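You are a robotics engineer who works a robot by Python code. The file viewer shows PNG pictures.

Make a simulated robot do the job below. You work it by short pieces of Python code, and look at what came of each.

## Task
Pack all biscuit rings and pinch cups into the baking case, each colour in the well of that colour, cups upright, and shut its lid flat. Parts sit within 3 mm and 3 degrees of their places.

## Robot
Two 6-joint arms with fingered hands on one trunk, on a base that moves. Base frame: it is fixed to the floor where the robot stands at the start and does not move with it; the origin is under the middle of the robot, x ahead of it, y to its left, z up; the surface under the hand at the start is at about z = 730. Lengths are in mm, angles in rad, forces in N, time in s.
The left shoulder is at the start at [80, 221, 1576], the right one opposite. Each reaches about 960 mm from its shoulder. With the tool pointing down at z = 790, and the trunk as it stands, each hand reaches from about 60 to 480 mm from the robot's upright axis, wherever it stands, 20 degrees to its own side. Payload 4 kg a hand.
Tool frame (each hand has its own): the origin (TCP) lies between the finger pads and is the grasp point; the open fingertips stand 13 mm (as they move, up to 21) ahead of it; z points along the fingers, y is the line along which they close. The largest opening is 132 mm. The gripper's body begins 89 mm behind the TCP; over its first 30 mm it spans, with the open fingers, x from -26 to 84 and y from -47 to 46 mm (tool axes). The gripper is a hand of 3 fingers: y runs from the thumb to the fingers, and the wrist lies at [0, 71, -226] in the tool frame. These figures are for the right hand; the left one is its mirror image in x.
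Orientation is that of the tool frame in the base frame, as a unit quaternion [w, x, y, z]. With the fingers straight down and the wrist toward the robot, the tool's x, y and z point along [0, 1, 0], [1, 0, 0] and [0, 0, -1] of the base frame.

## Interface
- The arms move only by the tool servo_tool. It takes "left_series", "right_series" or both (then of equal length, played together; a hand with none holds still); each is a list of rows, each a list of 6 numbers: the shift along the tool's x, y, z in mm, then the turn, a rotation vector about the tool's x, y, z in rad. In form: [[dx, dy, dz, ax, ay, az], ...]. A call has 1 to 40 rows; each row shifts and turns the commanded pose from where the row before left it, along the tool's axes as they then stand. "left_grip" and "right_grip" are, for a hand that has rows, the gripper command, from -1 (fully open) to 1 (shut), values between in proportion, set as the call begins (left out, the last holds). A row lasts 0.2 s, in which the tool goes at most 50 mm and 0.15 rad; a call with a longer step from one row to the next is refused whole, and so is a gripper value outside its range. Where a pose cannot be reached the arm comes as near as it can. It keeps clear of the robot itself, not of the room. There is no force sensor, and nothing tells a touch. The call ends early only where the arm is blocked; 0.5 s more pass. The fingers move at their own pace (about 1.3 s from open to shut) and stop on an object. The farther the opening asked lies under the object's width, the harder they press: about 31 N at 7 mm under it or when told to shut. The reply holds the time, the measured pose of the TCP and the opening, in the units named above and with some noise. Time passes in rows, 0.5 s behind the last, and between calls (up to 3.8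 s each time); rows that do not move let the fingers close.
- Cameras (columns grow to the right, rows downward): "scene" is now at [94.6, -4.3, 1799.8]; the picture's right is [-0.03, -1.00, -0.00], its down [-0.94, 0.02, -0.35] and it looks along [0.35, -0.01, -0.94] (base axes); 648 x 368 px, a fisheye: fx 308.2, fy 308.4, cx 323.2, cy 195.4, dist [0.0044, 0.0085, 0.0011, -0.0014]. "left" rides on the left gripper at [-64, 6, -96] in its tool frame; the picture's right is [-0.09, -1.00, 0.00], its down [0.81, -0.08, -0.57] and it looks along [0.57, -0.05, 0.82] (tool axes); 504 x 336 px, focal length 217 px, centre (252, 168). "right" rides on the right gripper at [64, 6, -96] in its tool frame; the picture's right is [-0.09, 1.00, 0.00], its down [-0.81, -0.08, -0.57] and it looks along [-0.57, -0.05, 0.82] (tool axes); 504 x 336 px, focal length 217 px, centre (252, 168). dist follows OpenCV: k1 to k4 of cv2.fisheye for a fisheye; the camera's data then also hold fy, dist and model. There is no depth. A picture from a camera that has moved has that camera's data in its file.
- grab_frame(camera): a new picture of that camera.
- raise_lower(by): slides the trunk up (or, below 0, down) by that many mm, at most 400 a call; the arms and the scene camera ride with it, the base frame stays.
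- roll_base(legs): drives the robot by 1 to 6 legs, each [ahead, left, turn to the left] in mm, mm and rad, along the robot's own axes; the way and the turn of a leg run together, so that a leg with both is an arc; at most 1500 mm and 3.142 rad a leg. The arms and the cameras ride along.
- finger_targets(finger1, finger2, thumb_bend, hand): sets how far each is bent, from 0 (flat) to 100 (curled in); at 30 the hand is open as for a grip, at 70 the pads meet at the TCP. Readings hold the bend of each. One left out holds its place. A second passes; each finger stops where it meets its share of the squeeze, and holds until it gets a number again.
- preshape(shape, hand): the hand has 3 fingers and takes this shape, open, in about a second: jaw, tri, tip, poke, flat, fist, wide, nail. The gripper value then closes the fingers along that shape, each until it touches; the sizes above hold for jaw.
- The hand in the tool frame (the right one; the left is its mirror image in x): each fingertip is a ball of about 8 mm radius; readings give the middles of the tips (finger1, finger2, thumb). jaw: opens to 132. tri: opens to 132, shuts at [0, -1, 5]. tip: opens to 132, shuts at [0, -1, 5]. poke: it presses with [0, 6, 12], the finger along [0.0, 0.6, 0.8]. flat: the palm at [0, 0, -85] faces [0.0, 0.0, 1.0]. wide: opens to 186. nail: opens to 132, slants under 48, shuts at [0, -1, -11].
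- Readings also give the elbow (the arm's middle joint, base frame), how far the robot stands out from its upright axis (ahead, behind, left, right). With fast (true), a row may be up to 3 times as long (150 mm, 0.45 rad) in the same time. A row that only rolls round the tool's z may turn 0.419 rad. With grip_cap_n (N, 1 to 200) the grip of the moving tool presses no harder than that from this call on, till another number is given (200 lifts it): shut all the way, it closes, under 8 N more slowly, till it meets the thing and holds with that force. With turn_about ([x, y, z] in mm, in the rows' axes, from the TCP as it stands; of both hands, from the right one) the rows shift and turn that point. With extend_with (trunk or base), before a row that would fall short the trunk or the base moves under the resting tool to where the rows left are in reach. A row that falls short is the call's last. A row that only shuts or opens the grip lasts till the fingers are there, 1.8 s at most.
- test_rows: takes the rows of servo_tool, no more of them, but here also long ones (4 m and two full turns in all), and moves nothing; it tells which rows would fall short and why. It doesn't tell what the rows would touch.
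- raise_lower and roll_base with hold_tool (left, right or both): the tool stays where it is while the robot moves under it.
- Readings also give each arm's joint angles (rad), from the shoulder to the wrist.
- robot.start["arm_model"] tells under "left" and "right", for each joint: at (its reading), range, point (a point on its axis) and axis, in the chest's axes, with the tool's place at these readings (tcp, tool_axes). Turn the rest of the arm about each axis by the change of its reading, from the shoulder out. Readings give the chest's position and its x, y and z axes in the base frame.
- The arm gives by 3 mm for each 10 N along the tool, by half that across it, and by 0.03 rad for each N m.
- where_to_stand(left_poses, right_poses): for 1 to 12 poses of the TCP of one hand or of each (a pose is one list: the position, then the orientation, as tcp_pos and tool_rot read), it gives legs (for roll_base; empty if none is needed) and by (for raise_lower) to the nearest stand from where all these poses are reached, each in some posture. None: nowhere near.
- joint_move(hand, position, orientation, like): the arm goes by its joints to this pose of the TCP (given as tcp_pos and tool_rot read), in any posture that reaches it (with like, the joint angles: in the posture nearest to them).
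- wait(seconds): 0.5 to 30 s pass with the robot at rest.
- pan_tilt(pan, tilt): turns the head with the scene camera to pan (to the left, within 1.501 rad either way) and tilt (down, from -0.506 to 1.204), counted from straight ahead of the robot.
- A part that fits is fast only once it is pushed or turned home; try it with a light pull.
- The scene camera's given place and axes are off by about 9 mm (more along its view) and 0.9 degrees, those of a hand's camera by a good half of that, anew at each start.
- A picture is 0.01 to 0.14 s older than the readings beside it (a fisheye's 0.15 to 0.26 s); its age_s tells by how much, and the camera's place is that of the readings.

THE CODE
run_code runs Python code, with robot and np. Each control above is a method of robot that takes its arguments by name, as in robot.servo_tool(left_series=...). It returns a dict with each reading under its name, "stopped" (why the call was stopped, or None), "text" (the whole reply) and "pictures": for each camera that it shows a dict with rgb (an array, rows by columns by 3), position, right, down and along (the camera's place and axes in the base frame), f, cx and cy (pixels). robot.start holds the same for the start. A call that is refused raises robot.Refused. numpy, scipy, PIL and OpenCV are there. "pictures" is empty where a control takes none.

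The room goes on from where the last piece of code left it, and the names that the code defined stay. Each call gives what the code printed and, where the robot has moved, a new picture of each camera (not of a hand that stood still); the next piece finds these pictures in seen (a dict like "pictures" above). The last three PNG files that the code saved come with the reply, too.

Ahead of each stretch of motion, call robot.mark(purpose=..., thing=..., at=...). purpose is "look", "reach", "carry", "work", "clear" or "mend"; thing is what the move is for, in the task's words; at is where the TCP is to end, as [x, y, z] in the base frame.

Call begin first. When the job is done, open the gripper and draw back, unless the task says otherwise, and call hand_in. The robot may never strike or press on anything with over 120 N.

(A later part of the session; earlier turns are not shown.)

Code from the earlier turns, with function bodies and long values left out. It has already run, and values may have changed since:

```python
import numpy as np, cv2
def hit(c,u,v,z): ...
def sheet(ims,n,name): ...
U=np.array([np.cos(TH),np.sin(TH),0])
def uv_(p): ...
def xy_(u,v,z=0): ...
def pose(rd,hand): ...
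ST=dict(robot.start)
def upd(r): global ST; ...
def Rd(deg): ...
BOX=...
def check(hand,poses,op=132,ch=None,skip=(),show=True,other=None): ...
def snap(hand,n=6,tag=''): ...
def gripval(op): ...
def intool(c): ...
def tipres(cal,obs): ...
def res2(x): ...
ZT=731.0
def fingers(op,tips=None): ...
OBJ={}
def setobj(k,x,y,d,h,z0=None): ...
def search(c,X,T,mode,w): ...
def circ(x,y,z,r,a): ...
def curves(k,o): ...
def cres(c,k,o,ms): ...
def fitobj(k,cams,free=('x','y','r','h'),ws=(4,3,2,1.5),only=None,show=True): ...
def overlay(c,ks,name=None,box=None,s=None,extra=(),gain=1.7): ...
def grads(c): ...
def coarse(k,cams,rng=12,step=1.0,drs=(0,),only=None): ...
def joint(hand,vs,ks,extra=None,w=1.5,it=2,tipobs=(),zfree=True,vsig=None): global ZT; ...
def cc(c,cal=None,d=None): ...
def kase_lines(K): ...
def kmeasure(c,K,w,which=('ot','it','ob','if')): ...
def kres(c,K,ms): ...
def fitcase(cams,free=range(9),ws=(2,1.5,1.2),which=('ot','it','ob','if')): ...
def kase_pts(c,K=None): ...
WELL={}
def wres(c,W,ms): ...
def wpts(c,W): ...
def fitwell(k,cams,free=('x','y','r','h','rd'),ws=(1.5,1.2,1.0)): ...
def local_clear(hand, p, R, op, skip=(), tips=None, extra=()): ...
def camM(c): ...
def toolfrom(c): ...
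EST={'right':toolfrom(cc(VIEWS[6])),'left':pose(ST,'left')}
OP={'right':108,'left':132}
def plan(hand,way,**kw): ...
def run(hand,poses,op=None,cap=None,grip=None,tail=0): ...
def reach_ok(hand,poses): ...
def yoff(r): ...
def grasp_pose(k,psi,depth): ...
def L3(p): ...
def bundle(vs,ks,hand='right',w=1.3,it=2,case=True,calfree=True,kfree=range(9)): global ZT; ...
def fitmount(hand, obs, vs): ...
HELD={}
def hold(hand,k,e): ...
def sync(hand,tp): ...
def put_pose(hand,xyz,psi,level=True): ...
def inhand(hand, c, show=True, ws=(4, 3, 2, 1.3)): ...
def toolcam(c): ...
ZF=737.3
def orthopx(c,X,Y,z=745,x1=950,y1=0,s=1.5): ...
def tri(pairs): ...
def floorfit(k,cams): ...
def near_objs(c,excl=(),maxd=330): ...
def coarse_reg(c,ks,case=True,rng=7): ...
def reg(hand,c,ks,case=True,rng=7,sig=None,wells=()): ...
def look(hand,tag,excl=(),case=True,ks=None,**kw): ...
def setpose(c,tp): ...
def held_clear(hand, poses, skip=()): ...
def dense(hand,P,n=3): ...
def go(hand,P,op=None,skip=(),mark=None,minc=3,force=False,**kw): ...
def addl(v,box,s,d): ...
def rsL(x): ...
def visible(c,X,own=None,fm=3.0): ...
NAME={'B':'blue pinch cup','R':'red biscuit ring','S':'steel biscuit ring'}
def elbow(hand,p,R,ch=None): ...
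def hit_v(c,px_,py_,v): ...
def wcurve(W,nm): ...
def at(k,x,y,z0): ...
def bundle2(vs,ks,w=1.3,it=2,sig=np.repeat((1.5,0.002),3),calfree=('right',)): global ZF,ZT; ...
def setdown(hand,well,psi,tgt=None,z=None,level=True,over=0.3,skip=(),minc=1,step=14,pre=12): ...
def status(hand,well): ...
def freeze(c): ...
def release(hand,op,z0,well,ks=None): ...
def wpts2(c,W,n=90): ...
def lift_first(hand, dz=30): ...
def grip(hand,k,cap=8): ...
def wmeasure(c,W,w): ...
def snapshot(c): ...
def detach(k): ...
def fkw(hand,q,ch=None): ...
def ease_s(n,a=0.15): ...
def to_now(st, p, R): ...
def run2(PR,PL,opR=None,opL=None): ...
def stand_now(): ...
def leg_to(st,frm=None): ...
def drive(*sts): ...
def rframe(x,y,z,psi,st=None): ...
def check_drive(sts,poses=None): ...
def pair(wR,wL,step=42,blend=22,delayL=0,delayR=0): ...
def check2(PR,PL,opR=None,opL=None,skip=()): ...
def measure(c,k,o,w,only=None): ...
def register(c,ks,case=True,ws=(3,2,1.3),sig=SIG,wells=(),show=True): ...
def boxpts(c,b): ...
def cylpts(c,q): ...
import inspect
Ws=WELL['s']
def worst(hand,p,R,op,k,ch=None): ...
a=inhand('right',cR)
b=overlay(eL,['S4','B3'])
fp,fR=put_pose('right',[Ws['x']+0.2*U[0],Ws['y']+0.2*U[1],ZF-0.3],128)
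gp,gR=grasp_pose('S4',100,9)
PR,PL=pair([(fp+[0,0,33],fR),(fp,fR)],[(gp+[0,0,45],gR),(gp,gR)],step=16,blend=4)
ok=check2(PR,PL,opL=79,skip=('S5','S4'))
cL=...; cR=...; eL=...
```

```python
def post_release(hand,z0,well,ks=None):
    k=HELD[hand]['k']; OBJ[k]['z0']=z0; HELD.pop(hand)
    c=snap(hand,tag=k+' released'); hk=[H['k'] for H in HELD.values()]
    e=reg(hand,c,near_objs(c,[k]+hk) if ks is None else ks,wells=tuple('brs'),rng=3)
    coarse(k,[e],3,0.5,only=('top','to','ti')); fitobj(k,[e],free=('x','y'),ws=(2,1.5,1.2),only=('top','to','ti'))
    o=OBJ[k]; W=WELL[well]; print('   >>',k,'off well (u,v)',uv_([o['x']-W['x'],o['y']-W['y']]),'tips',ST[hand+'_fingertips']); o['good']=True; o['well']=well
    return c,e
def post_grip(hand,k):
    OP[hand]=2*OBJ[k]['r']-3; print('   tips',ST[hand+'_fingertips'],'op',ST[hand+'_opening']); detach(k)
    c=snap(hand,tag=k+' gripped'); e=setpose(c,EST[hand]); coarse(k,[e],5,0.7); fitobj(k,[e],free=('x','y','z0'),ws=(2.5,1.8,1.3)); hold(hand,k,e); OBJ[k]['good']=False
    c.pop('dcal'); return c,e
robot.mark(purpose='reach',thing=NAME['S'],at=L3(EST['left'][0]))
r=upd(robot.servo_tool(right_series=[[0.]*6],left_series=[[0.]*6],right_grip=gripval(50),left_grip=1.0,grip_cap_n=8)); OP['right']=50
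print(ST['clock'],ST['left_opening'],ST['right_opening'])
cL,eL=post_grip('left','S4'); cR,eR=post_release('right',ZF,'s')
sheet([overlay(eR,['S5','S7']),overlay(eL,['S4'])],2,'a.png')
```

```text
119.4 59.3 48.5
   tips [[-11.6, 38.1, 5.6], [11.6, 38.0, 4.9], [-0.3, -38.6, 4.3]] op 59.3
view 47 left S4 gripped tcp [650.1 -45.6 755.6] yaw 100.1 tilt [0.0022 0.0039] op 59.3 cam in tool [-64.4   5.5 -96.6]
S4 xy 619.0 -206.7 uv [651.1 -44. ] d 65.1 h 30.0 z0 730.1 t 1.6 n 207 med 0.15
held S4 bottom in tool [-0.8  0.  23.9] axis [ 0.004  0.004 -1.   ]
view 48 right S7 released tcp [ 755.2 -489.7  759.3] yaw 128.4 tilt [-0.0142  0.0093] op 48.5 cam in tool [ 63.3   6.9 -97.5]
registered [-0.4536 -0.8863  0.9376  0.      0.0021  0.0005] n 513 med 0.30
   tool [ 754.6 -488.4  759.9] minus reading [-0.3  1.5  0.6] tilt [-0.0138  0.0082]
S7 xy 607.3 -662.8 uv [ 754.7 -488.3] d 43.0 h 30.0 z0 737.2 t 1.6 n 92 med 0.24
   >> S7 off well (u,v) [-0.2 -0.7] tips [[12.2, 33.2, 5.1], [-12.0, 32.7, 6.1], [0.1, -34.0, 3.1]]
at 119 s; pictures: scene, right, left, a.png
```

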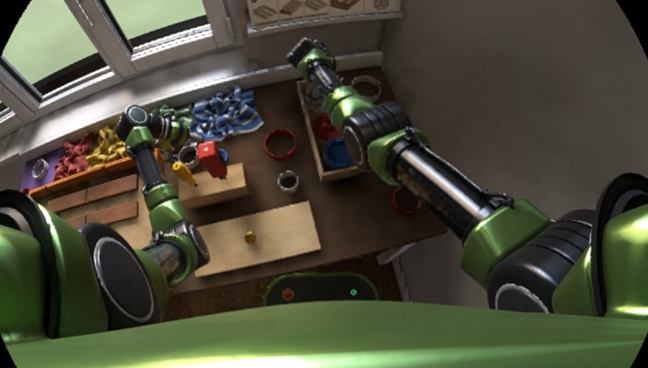

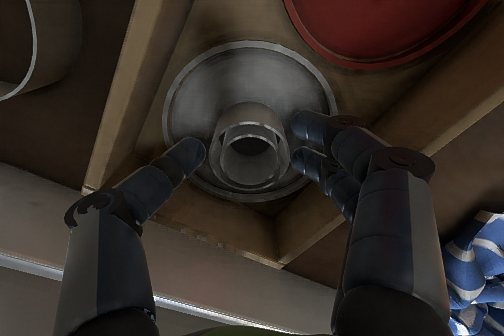

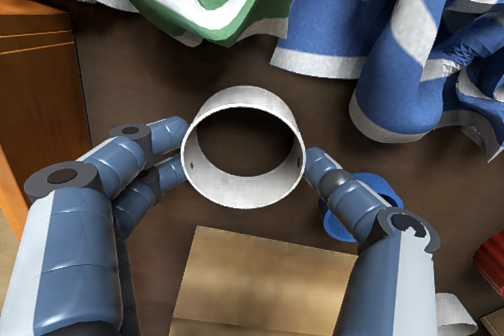

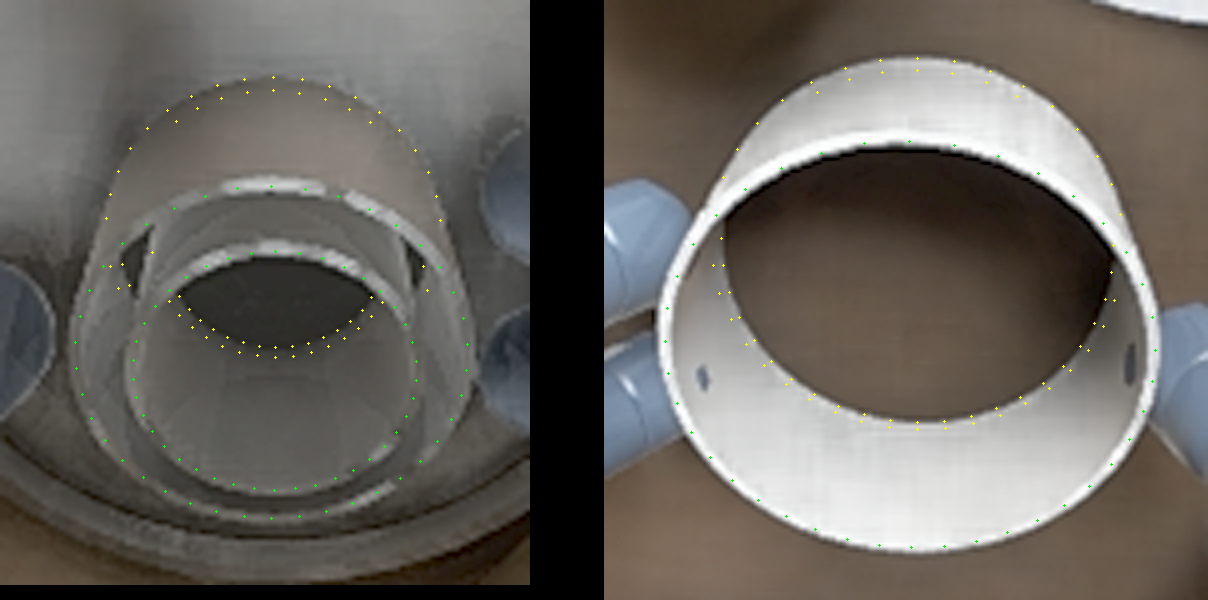

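```python
for ps in (125,130,135,140,150):
    p,R=grasp_pose('S3',ps,9); print(ps,end=' '); check('right',[(p+[0,0,z],R) for z in (70,35,0)],70); print(local_clear('right',p,R,70,('S3',)))
gp,gR=grasp_pose('S3',136,9)
pR=EST['right'][0]; pL=EST['left'][0]
wR=[(pR+[0,0,50],Rd(128)),(xy_(680,-450,835),Rd(130)),(gp+[0,0,58],gR)]
wL=[(pL+[0,0,70],Rd(100)),(xy_(652,-70,880),Rd(103))]
PR,PL=pair(wR,wL)
ok=check2(PR,PL,opR=68,skip=('S7','S5'))
```

```text
125 right n 3 joint margin 0.10 max step 0.08 [('table', (13, 2)), ('lid', (20, 2)), ('block', (40, 2)), ('redtool', (47, 2)), ('knob', (103, 2))]
[('lid', 20.3), ('lside', 37.0), ('block', 39.9)]
130 right n 3 joint margin 0.15 max step 0.08 [('table', (13, 2)), ('lid', (18, 2)), ('block', (43, 2)), ('redtool', (53, 2)), ('knob', (104, 2))]
[('lid', 18.1), ('lside', 39.8), ('block', 42.8)]
135 right n 3 joint margin 0.20 max step 0.08 [('table', (13, 2)), ('lid', (16, 2)), ('block', (46, 2)), ('redtool', (59, 2)), ('knob', (105, 2))]
[('lid', 16.2), ('R1', 39.4), ('lside', 43.0)]
140 right n 3 joint margin 0.25 max step 0.08 [('table', (13, 2)), ('lid', (15, 2)), ('block', (50, 2)), ('redtool', (65, 2)), ('knob', (103, 2))]
[('lid', 14.6), ('R1', 35.3), ('lside', 46.5)]
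150 right n 3 joint margin 0.34 max step 0.08 [('lid', (12, 2)), ('table', (13, 2)), ('block', (59, 2)), ('redtool', (77, 2)), ('knob', (103, 2))]
[('lid', 12.3), ('R1', 28.0), ('lside', 54.2)]
right n 12 joint margin 0.23 max step 0.22 [('table', (24, 0)), ('ledge', (40, 1)), ('block', (53, 11)), ('lid', (62, 11)), ('board', (65, 1))]
   finger clearance ('lside', 4.4) held (99,)
left n 12 joint margin 0.01 max step 0.04 [('yeltool', (6, 0)), ('cloth', (11, 0)), ('table', (14, 0)), ('trayR', (33, 0)), ('trayF', (39, 0))]
   finger clearance ('cloth', 10.1) held (-5.7, 'cloth', 6)
every row is in reach
at 119 s; pictures: scene
```

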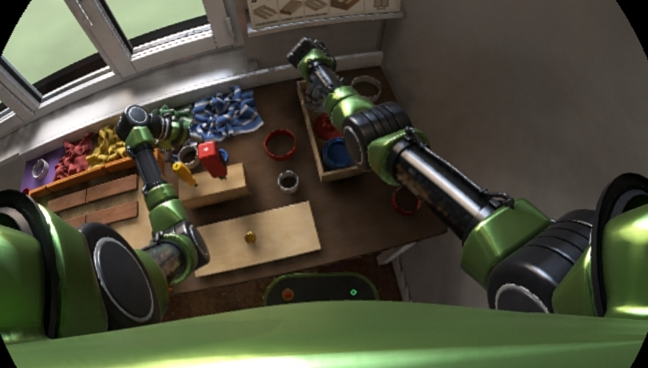

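```python
BOX['cloth']=(678,874,-280,-88,730,765); BOX['cloth2']=(695,874,-88,420,730,765)
wL=[(pL+[0,0,70],Rd(104)),(xy_(652,-60,880),Rd(110))]
PR,PL=pair(wR,wL)
if check2(PR,PL,opR=68,skip=('S7','S5')):
    robot.mark(purpose='reach',thing=NAME['S'],at=L3(gp))
    run2(PR,PL,opR=68)
    cR,eR=look('right','over S3',wells=()); 
    cL=snap('left',tag='S4 lifted'); b=inhand('left',cL)
    sheet([overlay(eR,['S3','R1']),b],2,'a.png')
```

```text
right n 12 joint margin 0.23 max step 0.22 [('table', (24, 0)), ('ledge', (40, 1)), ('block', (53, 11)), ('lid', (62, 11)), ('board', (65, 1))]
   finger clearance ('lside', 4.4) held (99,)
left n 12 joint margin 0.07 max step 0.05 [('yeltool', (6, 0)), ('cloth', (10, 0)), ('table', (14, 0)), ('cloth2', (27, 0)), ('trayR', (33, 0))]
   finger clearance ('cloth', 10.0) held (11.3, 'cloth2', 9)
every row is in reach
right t 123.0 at [ 493.6 -329.9  814.2] yaw 135.6 read-plan [ 1.4 -3.   0.6] [ 0.001  0.004 -0.008] op 67.2 chest z 1297.8
left t 123.0 at [650.4 -61.6 881.7] yaw 109.6 read-plan [-1.9 -1.2  1.7] [ 0.002 -0.004 -0.006] op 59.3 chest z 1297.8
view 49 right over S3 tcp [ 493.6 -329.9  814.2] yaw 135.6 tilt [-0.0044  0.0009] op 67.2 cam in tool [ 64.6   6.1 -96.1]
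registered [ 1.0427  1.0766 -0.0156  0.0022 -0.0004  0.0003] n 529 med 0.10
   tool [ 492.  -328.   815.2] minus reading [-1.1  2.2  1. ] tilt [-0.0049  0.0019]
view 50 left S4 lifted tcp [650.4 -61.6 881.7] yaw 109.6 tilt [0.0039 0.0022] op 59.3 cam in tool [-65.5   6.5 -96.4]
registered [ 1.2087 -0.5527 -0.0737 -0.0042 -0.0087 -0.0114] n 202 med 0.14
in hand S4 bottom [-0.9 -0.1 24. ] axis [ 0.003  0.014 -1.   ]
at 123 s; pictures: scene, right, left, a.png
```

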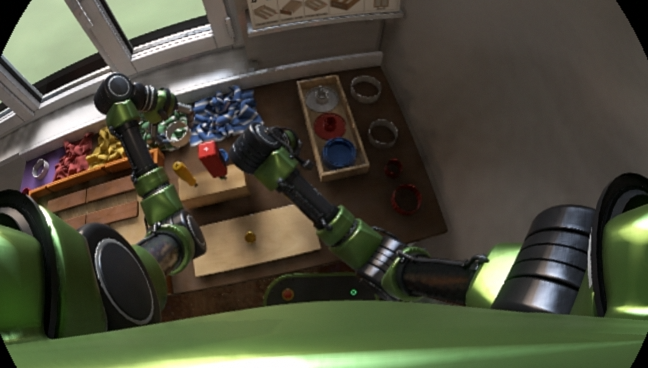

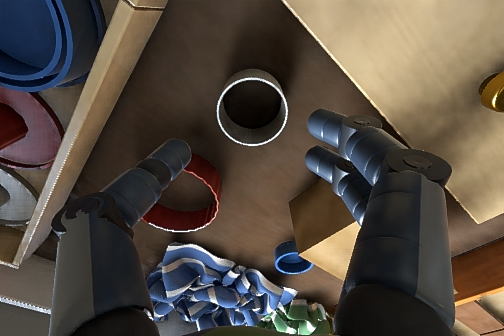

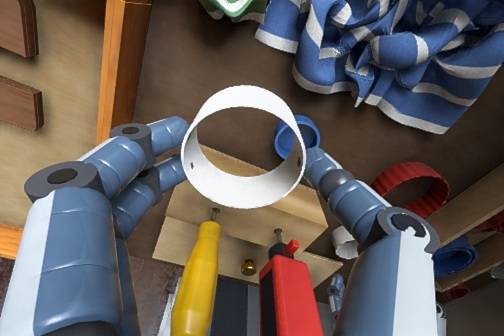

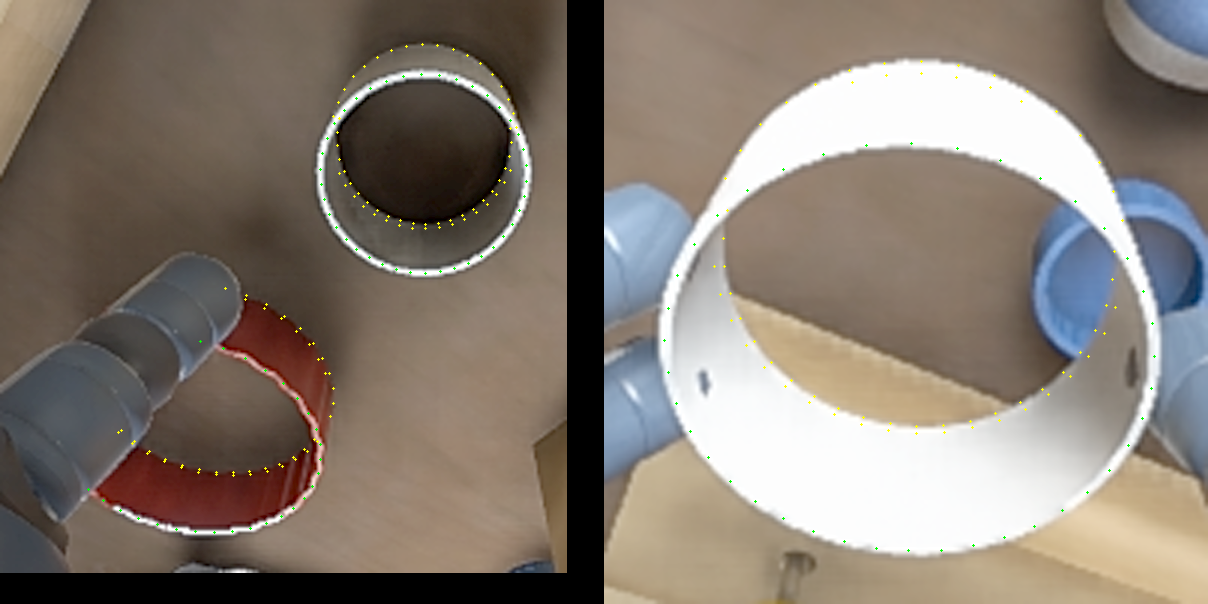

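```python
snapshot(cR)
gp,gR=grasp_pose('S3',136,9)
P=plan('right',[(gp+[0,0,40],gR),(gp,gR)],step=20,blend=5)
if go('right',P,skip=('S3',),mark=('reach',NAME['S'],gp)):
    run('right',[],grip=1.0,cap=8,tail=1)
    cR,eR=post_grip('right','S3'); overlay(eR,['S3'],name='a.png')
```

```text
right n 5 joint margin 0.24 max step 0.04 [('table', (13, 4)), ('lid', (17, 4)), ('block', (47, 3)), ('redtool', (60, 4)), ('knob', (105, 4))]
   finger clearance ('lid', 16.6) held clearance (99,)
every row is in reach
right t 124.5 at [ 493.1 -328.3  754.7] yaw 136.2 read-plan [ 1.3 -1.3 -0.9] [-0.001 -0.004  0.003] op 67.2 chest z 1297.8
right t 125.9 at [ 493.1 -328.3  754.6] yaw 136.2 read-plan [ 1.3 -1.3 -1. ] [-0.001 -0.004  0.003] op 46.8 chest z 1297.8
   tips [[11.5, 31.9, 5.7], [-12.5, 32.3, 5.9], [0.0, -32.2, 3.7]] op 46.8
view 51 right S3 gripped tcp [ 493.1 -328.3  754.6] yaw 136.2 tilt [ 0.0044 -0.0008] op 46.8 cam in tool [ 64.1   6.8 -97.4]
S3 xy 393.1 -440.5 uv [ 491.4 -327.2] d 54.1 h 30.0 z0 730.6 t 1.6 n 194 med 0.17
held S3 bottom in tool [-0.1  0.2 25. ] axis [-0. -0. -1.]
at 126 s; pictures: scene, right, a.png
```

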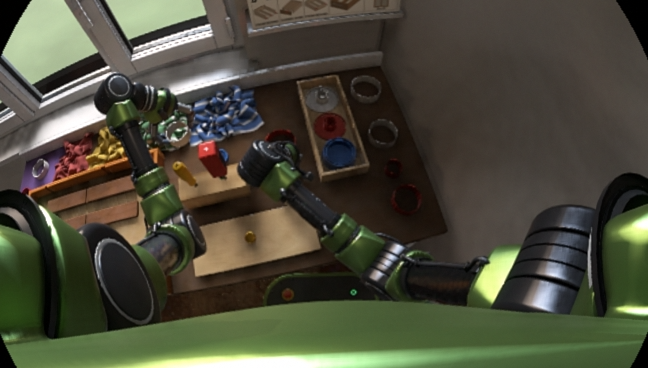

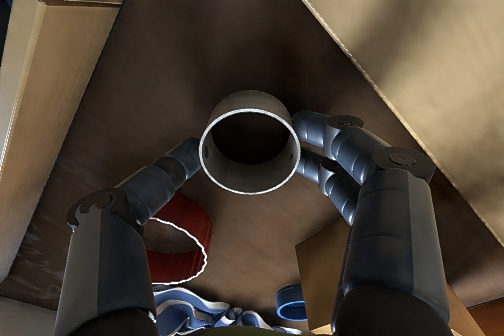

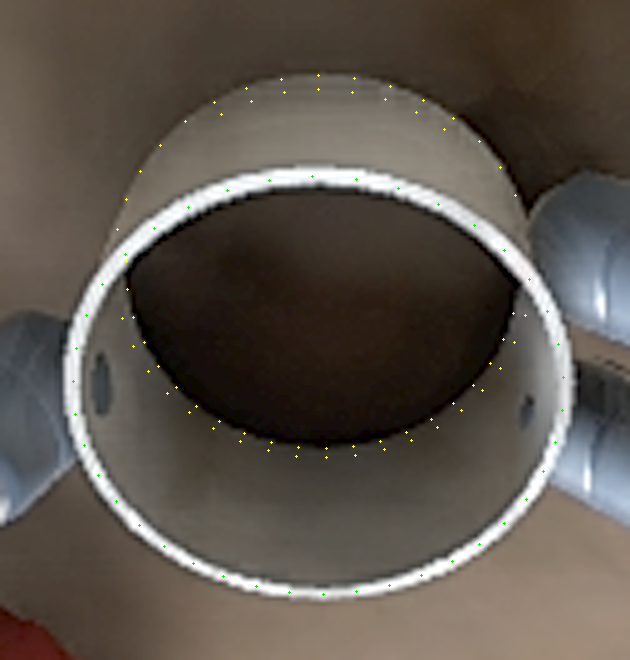

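```python
fp,fR=put_pose('right',[Ws['x'],Ws['y'],ZF+40],130); pR=EST['right'][0]
P=plan('right',[(pR+[0,0,70],Rd(136)),(xy_(690,-450,828),Rd(132)),(fp+[0,0,14],fR),(fp,fR)],step=42,blend=22)
if go('right',P,mark=('carry',NAME['S'],fp-[0,0,40])):
    cR,eR=look('right','S3 over S7',wells=tuple('brs')); a=inhand('right',cR); status('right','s')
    sheet([a,overlay(eR,['S5','S7','S3'])],2,'a.png')
```

```text
right n 13 joint margin 0.23 max step 0.19 [('table', (20, 0)), ('lid', (25, 0)), ('ledge', (36, 11)), ('block', (49, 0)), ('board', (60, 11))]
   finger clearance ('lid', 22.8) held clearance (10.0, 'S5', 38)
every row is in reach
right t 129.0 at [ 757.3 -488.3  801.9] yaw 130.6 read-plan [ 2.1 -1.  -0.3] [-0.002 -0.002  0.011] op 47.4 chest z 1297.0
view 52 right S3 over S7 tcp [ 757.3 -488.3  801.9] yaw 130.6 tilt [ 0.0024 -0.0015] op 47.4 cam in tool [ 64.3   7.2 -95.7]
registered [-0.1657  0.9454  0.7283  0.0004 -0.0014 -0.0003] n 470 med 0.23
   tool [ 756.6 -486.4  801.8] minus reading [-0.3  2.  -0.1] tilt [ 0.0027 -0.003 ]
registered [ 0.0201 -0.4222  1.4334 -0.0077 -0.0024 -0.0018] n 164 med 0.19
in hand S3 bottom [ 0.2  0.2 24.2] axis [-0.009 -0.006 -1.   ]
    S3 off well (u,v,z) [ 1.4  1.1 40.5] axis [0.008 0.001 1.   ]
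at 129 s; pictures: scene, right, a.png
```

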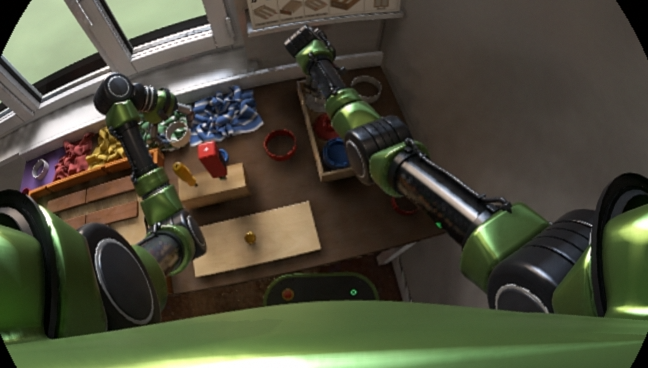

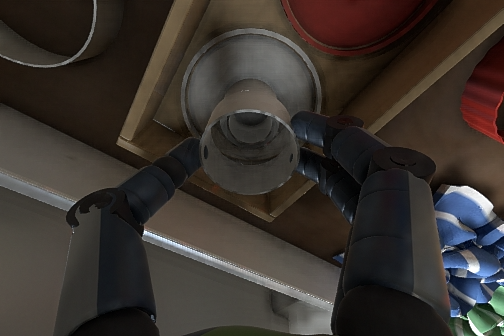

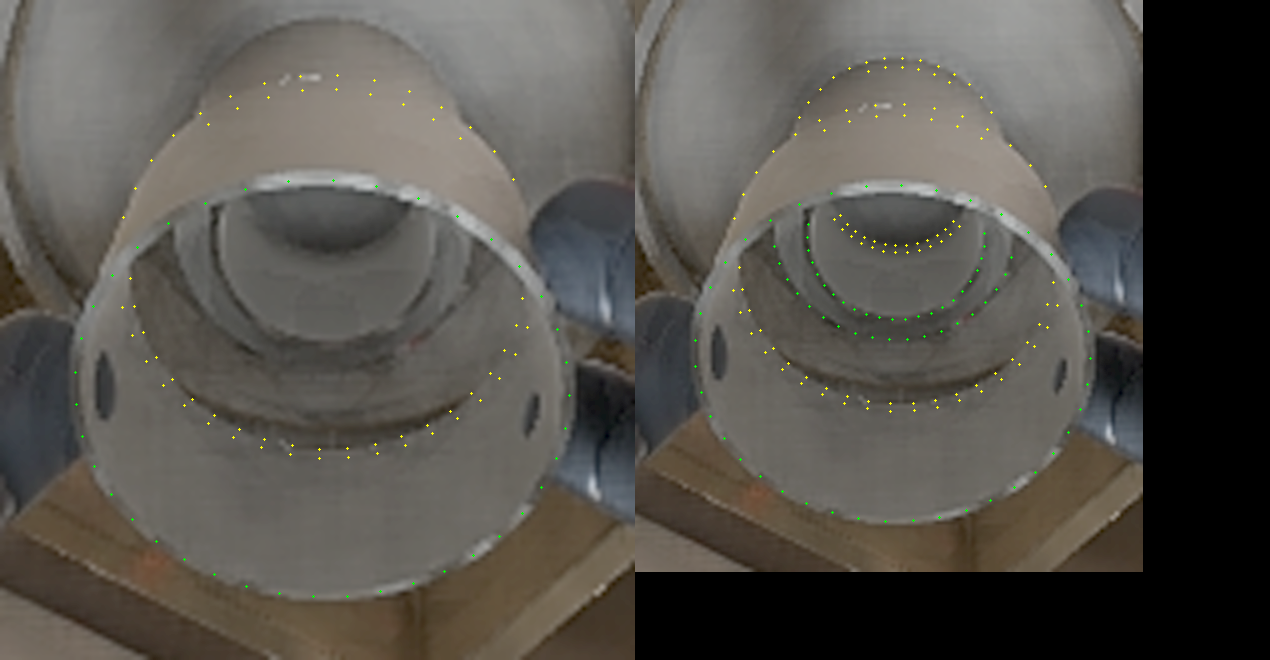

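```python
HELD['right']['b']=np.array([0.05,0.2,24.6]); HELD['right']['ax']=np.array([-0.005,-0.003,-1.]); sync('right',EST['right'])
if setdown('right','s',130,skip=('S5','S7'),pre=7,over=0.6):
    cR,eR=look('right','S3 down',wells=tuple('brs'),excl=('S5','S7')); status('right','s'); print(ST['right_fingertips'])
    overlay(eR,['S5','S7','S3'],name='a.png')
```

```text
right n 5 joint margin 0.55 max step 0.06 [('table', (18, 4)), ('ledge', (39, 0)), ('board', (64, 0)), ('upstand', (74, 4)), ('board2', (120, 0))]
   finger clearance ('lside', 8.4) held clearance (25.3, 'far', 0)
every row is in reach
right t 130.6 at [ 755.5 -488.1  762.4] yaw 130.1 read-plan [ 0.4 -0.5  1.2] [0.004 0.    0.002] op 47.4 chest z 1297.1
view 53 right S3 down tcp [ 755.5 -488.1  762.4] yaw 130.1 tilt [0.0054 0.0033] op 47.4 cam in tool [ 63.1   6.6 -93.5]
registered [-0.0246  0.5827 -1.5739 -0.0001 -0.0021 -0.0001] n 403 med 0.29
   tool [ 755.1 -487.1  761.9] minus reading [-0.1  1.1 -0.5] tilt [ 0.0086 -0.0012]
    S3 off well (u,v,z) [0.2 0.6 0.1] axis [-0.003  0.001  1.   ]
[[11.5, 31.9, 5.7], [-12.8, 32.5, 5.3], [0.0, -32.2, 3.7]]
at 131 s; pictures: scene, right, a.png
```

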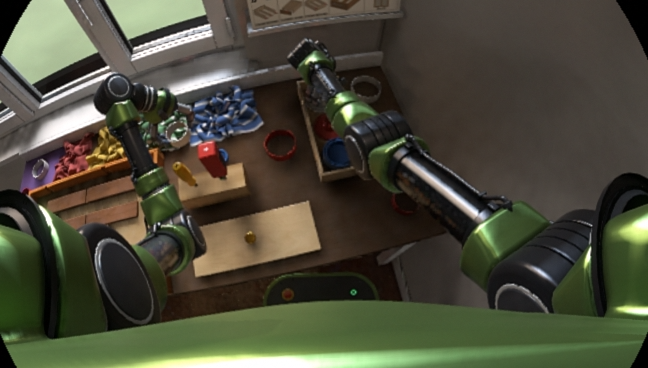

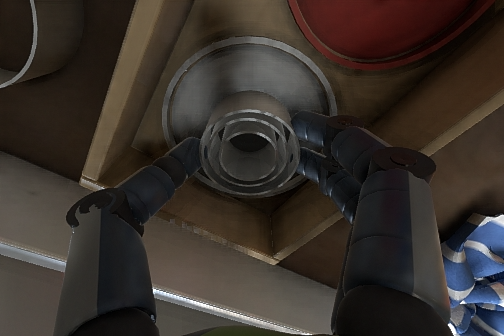

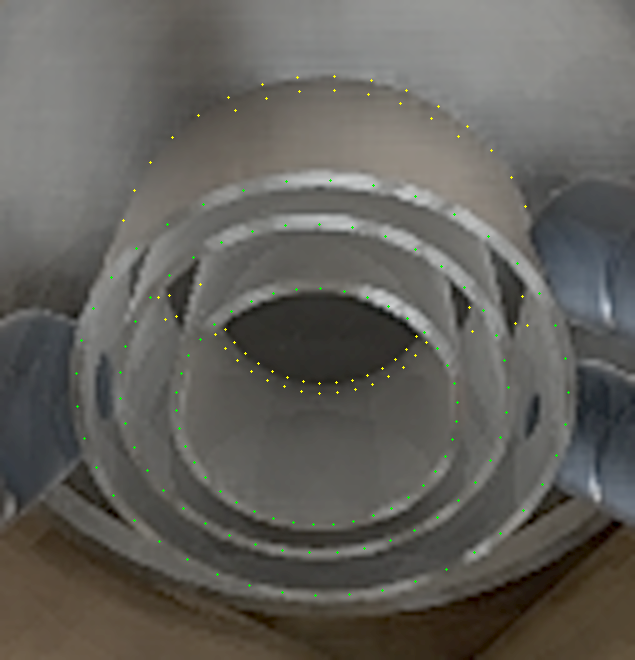

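```python
cR,eR=release('right',61,ZF,'s')
for ps in (105,115,125,135):
    p,R=grasp_pose('R3',ps,9); print(ps,end=' '); check('right',[(p+[0,0,z],R) for z in (70,35,0)],63); print(local_clear('right',p,R,63,('R3',)),elbow('right',p,R))
for ps in (112,118,124,130):
    p,R=put_pose('left',[Ws['x'],Ws['y'],ZF],ps); print(ps,end=' '); check('left',[(p+[0,0,z],R) for z in (60,40,0)],72); print(local_clear('left',p,R,72,('S4',)))
```

```text
right t 132.2 at [ 755.4 -487.8  762. ] yaw 130.1 read-plan [ 0.  -0.8  0.1] [0.004 0.003 0.004] op 60.1 chest z 1297.0
view 54 right S3 released tcp [ 755.4 -487.8  762. ] yaw 130.1 tilt [0.0054 0.0033] op 60.1 cam in tool [ 63.2   6.5 -93.6]
registered [-0.844   0.6532 -1.1963  0.0007  0.0032  0.0007] n 591 med 0.29
   tool [ 755.2 -486.9  761.3] minus reading [ 0.1  1.  -0.7] tilt [0.0061 0.0039]
S3 xy 608.2 -661.6 uv [ 755.4 -486.9] d 54.1 h 30.0 z0 737.2 t 1.6 n 113 med 0.19
   >> S3 off well (u,v) [0.4 0.7] tips [[12.2, 38.1, 4.7], [-12.2, 38.1, 4.8], [-0.5, -39.4, 4.5]]
105 right n 3 joint margin 0.24 max step 0.08 [('table', (12, 2)), ('rwall', (55, 2)), ('lid', (198, 2)), ('redtool', (325, 2)), ('ledge', (327, 0))]
[('near', 17.6), ('rside', 17.6), ('R2', 37.9)] (array([  99., -215., -375.]), array([-0.17, -0.04,  1.9 , -0.66, -1.6 , -1.98]))
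115 right n 3 joint margin 0.34 max step 0.09 [('table', (12, 2)), ('rwall', (58, 2)), ('lid', (198, 2)), ('ledge', (327, 0)), ('block', (332, 2))]
[('near', 23.5), ('rside', 23.5), ('R2', 30.7)] (array([  88., -217., -376.]), array([-0.16, -0.07,  1.93, -0.6 , -1.5 , -2.13]))
125 right n 3 joint margin 0.43 max step 0.09 [('table', (12, 2)), ('rwall', (61, 0)), ('lid', (199, 2)), ('ledge', (324, 0)), ('block', (339, 2))]
[('R2', 23.0), ('near', 31.4), ('rside', 31.4)] (array([  78., -219., -376.]), array([-0.14, -0.1 ,  1.95, -0.53, -1.4 , -2.28]))
135 right n 3 joint margin 0.43 max step 0.10 [('table', (12, 2)), ('rwall', (52, 0)), ('lid', (203, 2)), ('ledge', (321, 0)), ('board', (338, 0))]
[('R2', 15.5), ('S2', 36.3), ('near', 40.1)] (array([  70., -220., -376.]), array([-0.12, -0.12,  1.98, -0.43, -1.31, -2.46]))
112 left n 3 joint margin 0.57 max step 0.19 [('ledge', (14, 0)), ('table', (18, 2)), ('board', (50, 0)), ('upstand', (62, 2)), ('redtool', (74, 0))]
[('lside', -1.7), ('rside', 1.5), ('S3', 9.5)]
118 left n 3 joint margin 0.50 max step 0.18 [('ledge', (15, 0)), ('table', (18, 2)), ('board', (52, 0)), ('upstand', (64, 2)), ('redtool', (73, 0))]
[('lside', -0.4), ('rside', 3.8), ('S3', 9.5)]
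124 left n 3 joint margin 0.37 max step 0.17 [('ledge', (17, 0)), ('table', (18, 2)), ('board', (54, 0)), ('upstand', (67, 2)), ('redtool', (74, 1))]
[('lside', 1.5), ('rside', 6.6), ('S3', 9.4)]
130 left n 3 joint margin 0.25 max step 0.16 [('table', (18, 2)), ('ledge', (19, 0)), ('board', (54, 0)), ('upstand', (70, 2)), ('redtool', (74, 0))]
[('lside', 3.9), ('S3', 9.3), ('rside', 9.9)]
at 132 s; pictures: scene, right
```

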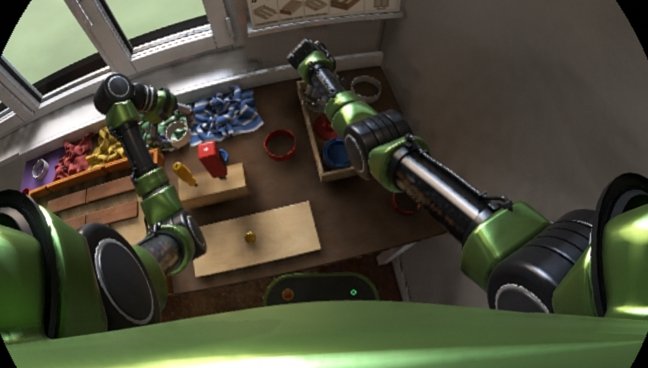

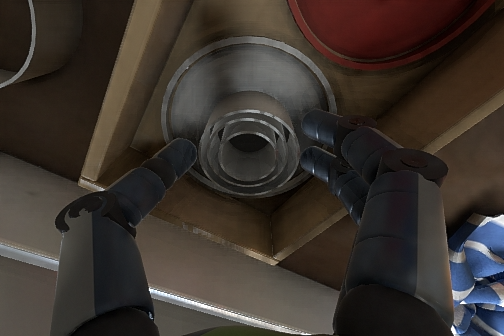

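```python
fpL,fRL=put_pose('left',[Ws['x'],Ws['y'],ZF+39],132)
worst('left',fpL,fRL,62,'ledge')
gp,gR=grasp_pose('R3',118,9); pR=EST['right'][0]
wR=[(pR+[0,0,48],Rd(130)),(xy_(660,-540,835),Rd(126)),(xy_(500,-615,835),Rd(120)),(gp+[0,0,58],gR)]
wL=[(xy_(650,-160,908),Rd(112)),(xy_(665,-350,870),Rd(120)),(xy_(735,-470,812),Rd(130)),(fpL,fRL)]
PR,PL=pair(wR,wL,delayL=1)
ok=check2(PR,PL,opR=63,skip=('S3','S7','S5'))
```

```text
ledge 37 sphere 69 of 91 [ 750.8 -483.5  945.3] r 40.0 in tool [   0.    8. -145.]
right n 17 joint margin 0.36 max step 0.18 [('table', (22, 0)), ('ledge', (40, 2)), ('rwall', (59, 16)), ('board', (65, 2)), ('upstand', (72, 0))]
   finger clearance ('lside', 5.0) held (99,)
left n 17 joint margin 0.07 max step 0.17 [('redtool', (14, 8)), ('ledge', (37, 16)), ('yeltool', (48, 2)), ('table', (57, 16)), ('board', (62, 16))]
   finger clearance ('lside', 21.3) held (13.5, 'lside', 43)
every row is in reach
at 132 s; pictures: scene
```

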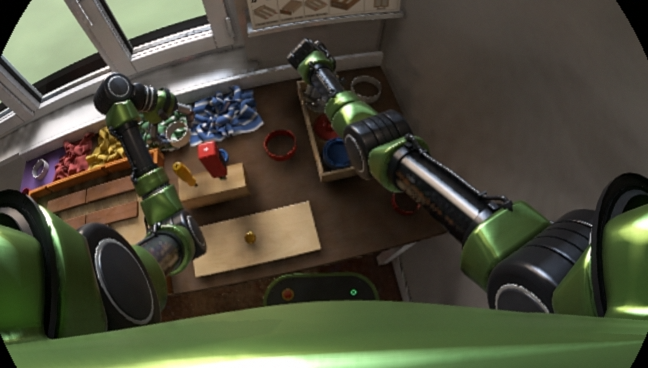

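```python
wL=[(xy_(650,-160,912),Rd(112)),(xy_(660,-345,900),Rd(120)),(xy_(730,-468,815),Rd(130)),(fpL,fRL)]
PR,PL=pair(wR,wL,delayL=1)
if check2(PR,PL,opR=63,skip=('S3','S7','S5')):
    robot.mark(purpose='carry',thing=NAME['S'],at=L3(fpL-[0,0,39]))
    run2(PR,PL,opR=63)
    cR,eR=look('right','over R3',wells=()); snapshot(cR)
    cL,eL=look('left','S4 over S3',wells=tuple('brs')); b=inhand('left',cL); status('left','s')
    sheet([overlay(eR,['R3','R2','S2']),overlay(eL,['S4','S3','S7','S5'])],2,'a.png')
```

```text
right n 17 joint margin 0.36 max step 0.18 [('table', (22, 0)), ('ledge', (40, 2)), ('rwall', (59, 16)), ('board', (65, 2)), ('upstand', (72, 0))]
   finger clearance ('lside', 5.0) held (99,)
left n 17 joint margin 0.07 max step 0.17 [('redtool', (21, 7)), ('ledge', (37, 16)), ('yeltool', (49, 2)), ('table', (57, 16)), ('board', (62, 16))]
   finger clearance ('lside', 21.9) held (15.0, 'lside', 44)
every row is in reach
right t 136.9 at [ 462.1 -628.9  812.2] yaw 117.8 read-plan [ 0.3 -1.1 -1.2] [-0.001 -0.006 -0.003] op 62.2 chest z 1298.2
left t 136.9 at [ 751.6 -490.2  802.5] yaw 131.9 read-plan [-3.3 -1.1  2.3] [ 0.004 -0.009 -0.002] op 59.4 chest z 1298.2
view 55 right over R3 tcp [ 462.1 -628.9  812.2] yaw 117.8 tilt [ 0.0062 -0.0013] op 62.2 cam in tool [ 64.4   8.6 -95.3]
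registered [-1.195   1.5344 -0.9512  0.0019  0.0003  0.0006] n 723 med 0.14
   tool [ 460.5 -626.7  813.2] minus reading [-0.9  2.5  1. ] tilt [ 0.0032 -0.002 ]
view 56 left S4 over S3 tcp [ 751.6 -490.2  802.5] yaw 131.9 tilt [0.0006 0.0145] op 59.4 cam in tool [-64.9   4.9 -95.6]
registered [ 0.2861  0.6362  1.9721  0.0022 -0.0019 -0.0026] n 771 med 0.16
   tool [ 752.  -489.6  800.1] minus reading [ 0.5  0.4 -2.4] tilt [0.0017 0.0157]
registered [ 3.0243  1.0906  1.488   0.0056 -0.0172 -0.0259] n 169 med 0.23
in hand S4 bottom [-0.6  0.  24.6] axis [-0.01   0.039 -0.999]
    S4 off well (u,v,z) [-2.6 -1.3 38.3] axis [-0.011  0.024  1.   ]
at 137 s; pictures: scene, right, left, a.png
```

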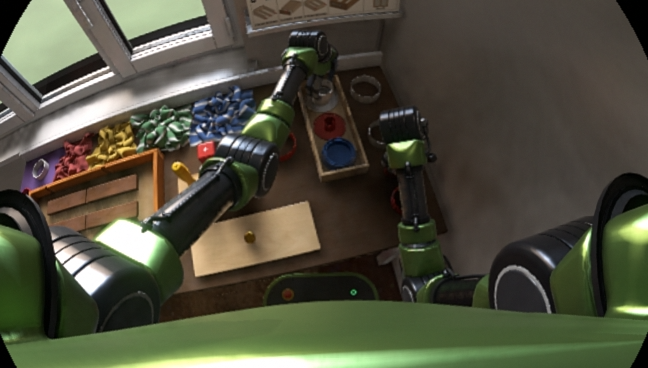

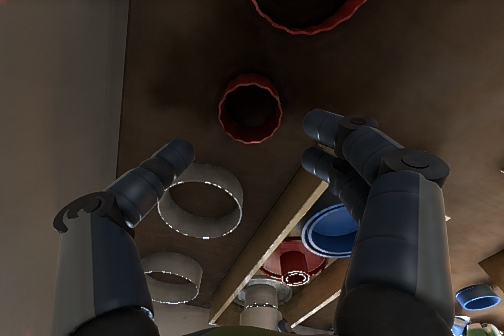

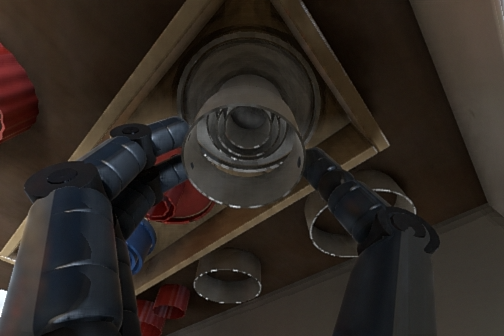

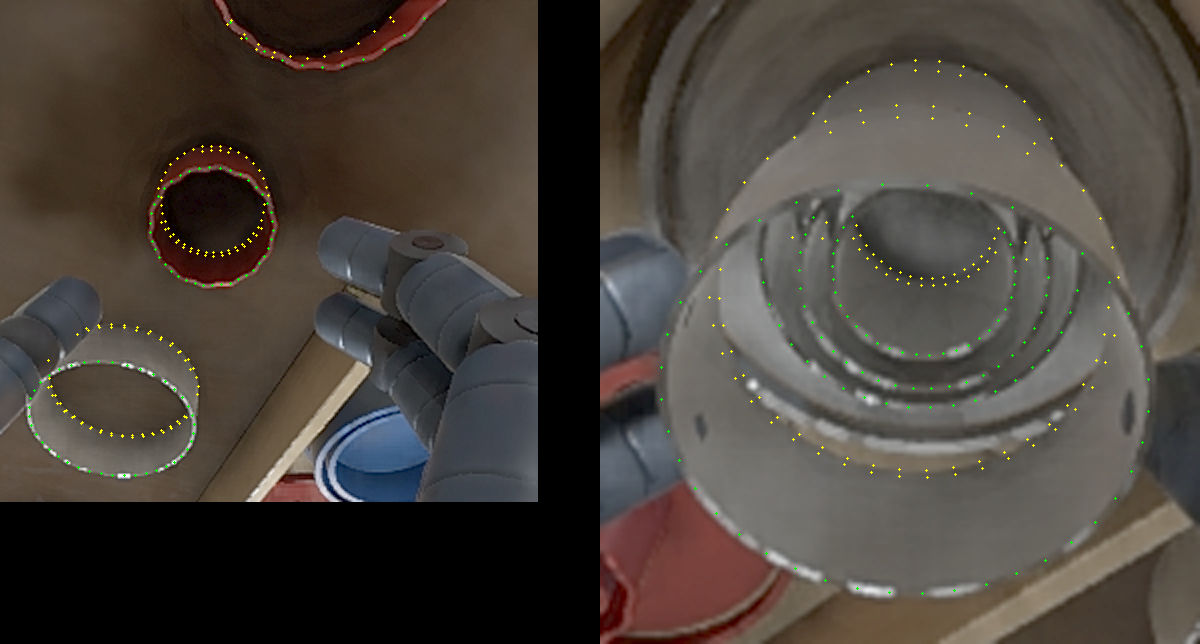

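```python
HELD['left']['b']=np.array([-0.85,-0.05,24.1]); HELD['left']['ax']=np.array([0.003,0.013,-1.]); sync('left',EST['left']); status('left','s')
fp,fR=put_pose('left',[Ws['x'],Ws['y'],ZF-0.4],132); gp,gR=grasp_pose('R3',118,9)
PR,PL=pair([(gp+[0,0,45],gR),(gp,gR)],[(fp+[0,0,35],fR),(fp,fR)],step=14,blend=3)
if check2(PR,PL,skip=('S5','S7','S3','R3')):
    robot.mark(purpose='carry',thing=NAME['S'],at=L3(fp))
    run2(PR,PL)
    cL,eL=look('left','S4 down',wells=tuple('brs'),excl=('S5','S7','S3')); status('left','s'); print(ST['left_fingertips'])
    cR,eR=look('right','around R3',wells=()); print('right off grasp',uv_(EST['right'][0]-gp))
    sheet([overlay(eR,['R3']),overlay(eL,['S4','S3','S7','S5'])],2,'a.png')
```

```text
S4 off well (u,v,z) [-2.3 -1.1 38.8] axis [-0.01  -0.006  1.   ]
right n 7 joint margin 0.41 max step 0.03 [('table', (12, 6)), ('rwall', (59, 1)), ('other', (152, 0)), ('lid', (198, 6)), ('ledge', (328, 0))]
   finger clearance ('near', 25.7) held (99,)
left n 7 joint margin 0.22 max step 0.03 [('table', (17, 6)), ('ledge', (39, 0)), ('board', (65, 0)), ('upstand', (71, 6)), ('redtool', (77, 1))]
   finger clearance ('lside', 7.4) held (21.0, 'far', 20)
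every row is in reach
right t 138.6 at [ 461.2 -629.3  756.2] yaw 117.9 read-plan [-0.6 -1.2  0.8] [ 0.004  0.004 -0.001] op 62.2 chest z 1298.3
left t 138.6 at [ 755.9 -488.2  763.5] yaw 131.7 read-plan [ 1.3 -0.3  2.6] [-0.003  0.003 -0.006] op 59.3 chest z 1298.3
view 57 left S4 down tcp [ 755.9 -488.2  763.5] yaw 131.7 tilt [-0.0121  0.0074] op 59.3 cam in tool [-63.    5.6 -96.8]
registered [ 0.0347  0.1512  2.3289  0.0045 -0.0041 -0.0019] n 503 med 0.16
   tool [ 754.3 -488.   761.6] minus reading [-1.4  0.6 -1.9] tilt [-0.0114  0.0124]
    S4 off well (u,v,z) [-0.3  0.3  0.3] axis [ 0.003 -0.002  1.   ]
[[-11.6, 38.1, 5.6], [11.6, 38.0, 4.9], [-0.3, -38.6, 4.3]]
view 58 right around R3 tcp [ 461.2 -629.3  756.2] yaw 117.9 tilt [-0.0044  0.0035] op 62.2 cam in tool [ 63.3   6.7 -96.3]
registered [-0.2528 -0.4198  0.5602  0.0028  0.0013 -0.0003] n 593 med 0.15
   tool [ 460.7 -627.5  756.1] minus reading [-0.1  1.8 -0.1] tilt [-0.0061  0.0041]
right off grasp [-0.8  0.5  0.7]
at 139 s; pictures: scene, right, left, a.png
```

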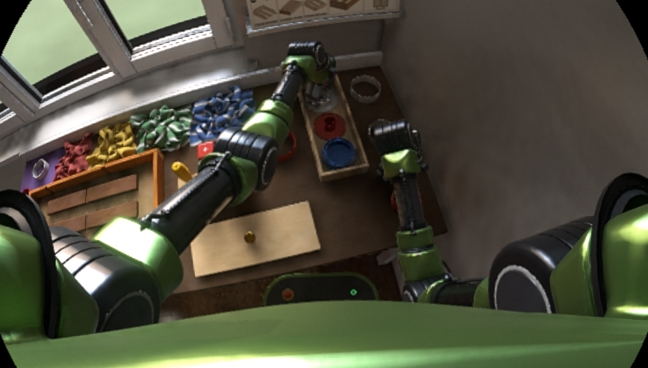

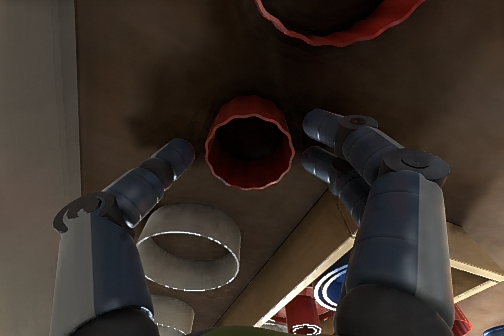

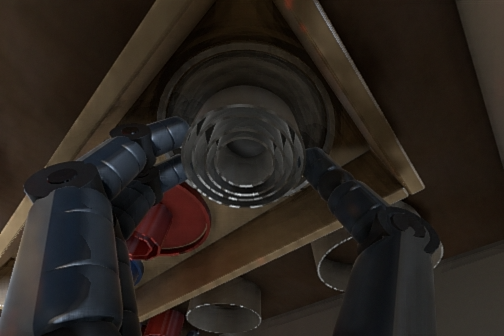

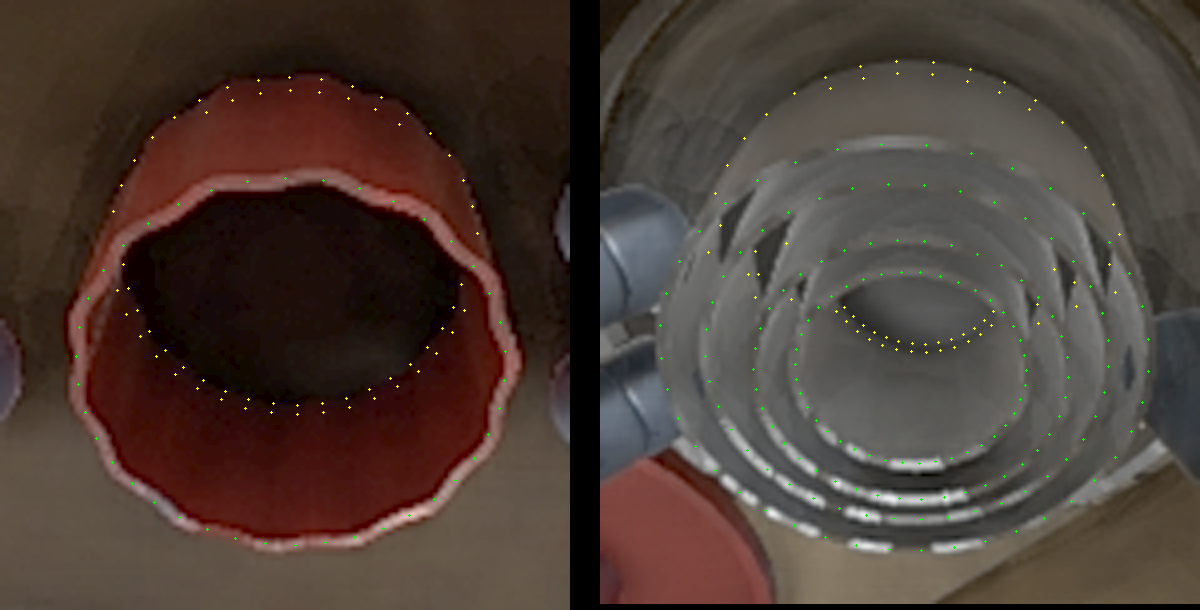

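```python
robot.mark(purpose='reach',thing=NAME['R'],at=L3(EST['right'][0]))
r=upd(robot.servo_tool(right_series=[[0.]*6],left_series=[[0.]*6],left_grip=gripval(70),right_grip=1.0,grip_cap_n=9)); OP['left']=70
print(ST['clock'],ST['left_opening'],ST['right_opening'])
cR,eR=post_grip('right','R3'); cL,eL=post_release('left',ZF,'s')
sheet([overlay(eR,['R3']),overlay(eL,['S4','S3'])],2,'a.png')
```

```text
140.0 68.9 42.6
   tips [[12.1, 29.1, 5.2], [-11.9, 29.3, 5.2], [0.6, -28.8, 3.6]] op 42.6
view 59 right R3 gripped tcp [ 461.6 -629.4  755.9] yaw 117.9 tilt [-0.0027  0.0057] op 42.6 cam in tool [ 63.    7.  -96.5]
R3 xy 288.0 -723.0 uv [ 460.9 -627.1] d 48.3 h 29.8 z0 730.3 t 1.6 n 164 med 0.10
held R3 bottom in tool [-0.6  0.1 25.8] axis [ 0.005  0.005 -1.   ]
view 60 left S4 released tcp [ 755.  -489.4  763.1] yaw 131.7 tilt [-0.0121  0.0074] op 68.9 cam in tool [-63.9   6.1 -96.4]
registered [ 0.1764 -1.1075  2.2519  0.001  -0.0024 -0.0029] n 751 med 0.18
   tool [ 754.6 -487.6  760.3] minus reading [ 0.   1.8 -2.8] tilt [-0.0123  0.011 ]
S4 xy 607.4 -661.4 uv [ 754.5 -487. ] d 65.1 h 30.0 z0 737.2 t 1.6 n 96 med 0.30
   >> S4 off well (u,v) [-0.5  0.6] tips [[-12.1, 42.6, 4.0], [11.8, 43.3, 4.4], [-0.2, -44.2, 4.6]]
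at 140 s; pictures: scene, right, left, a.png
```

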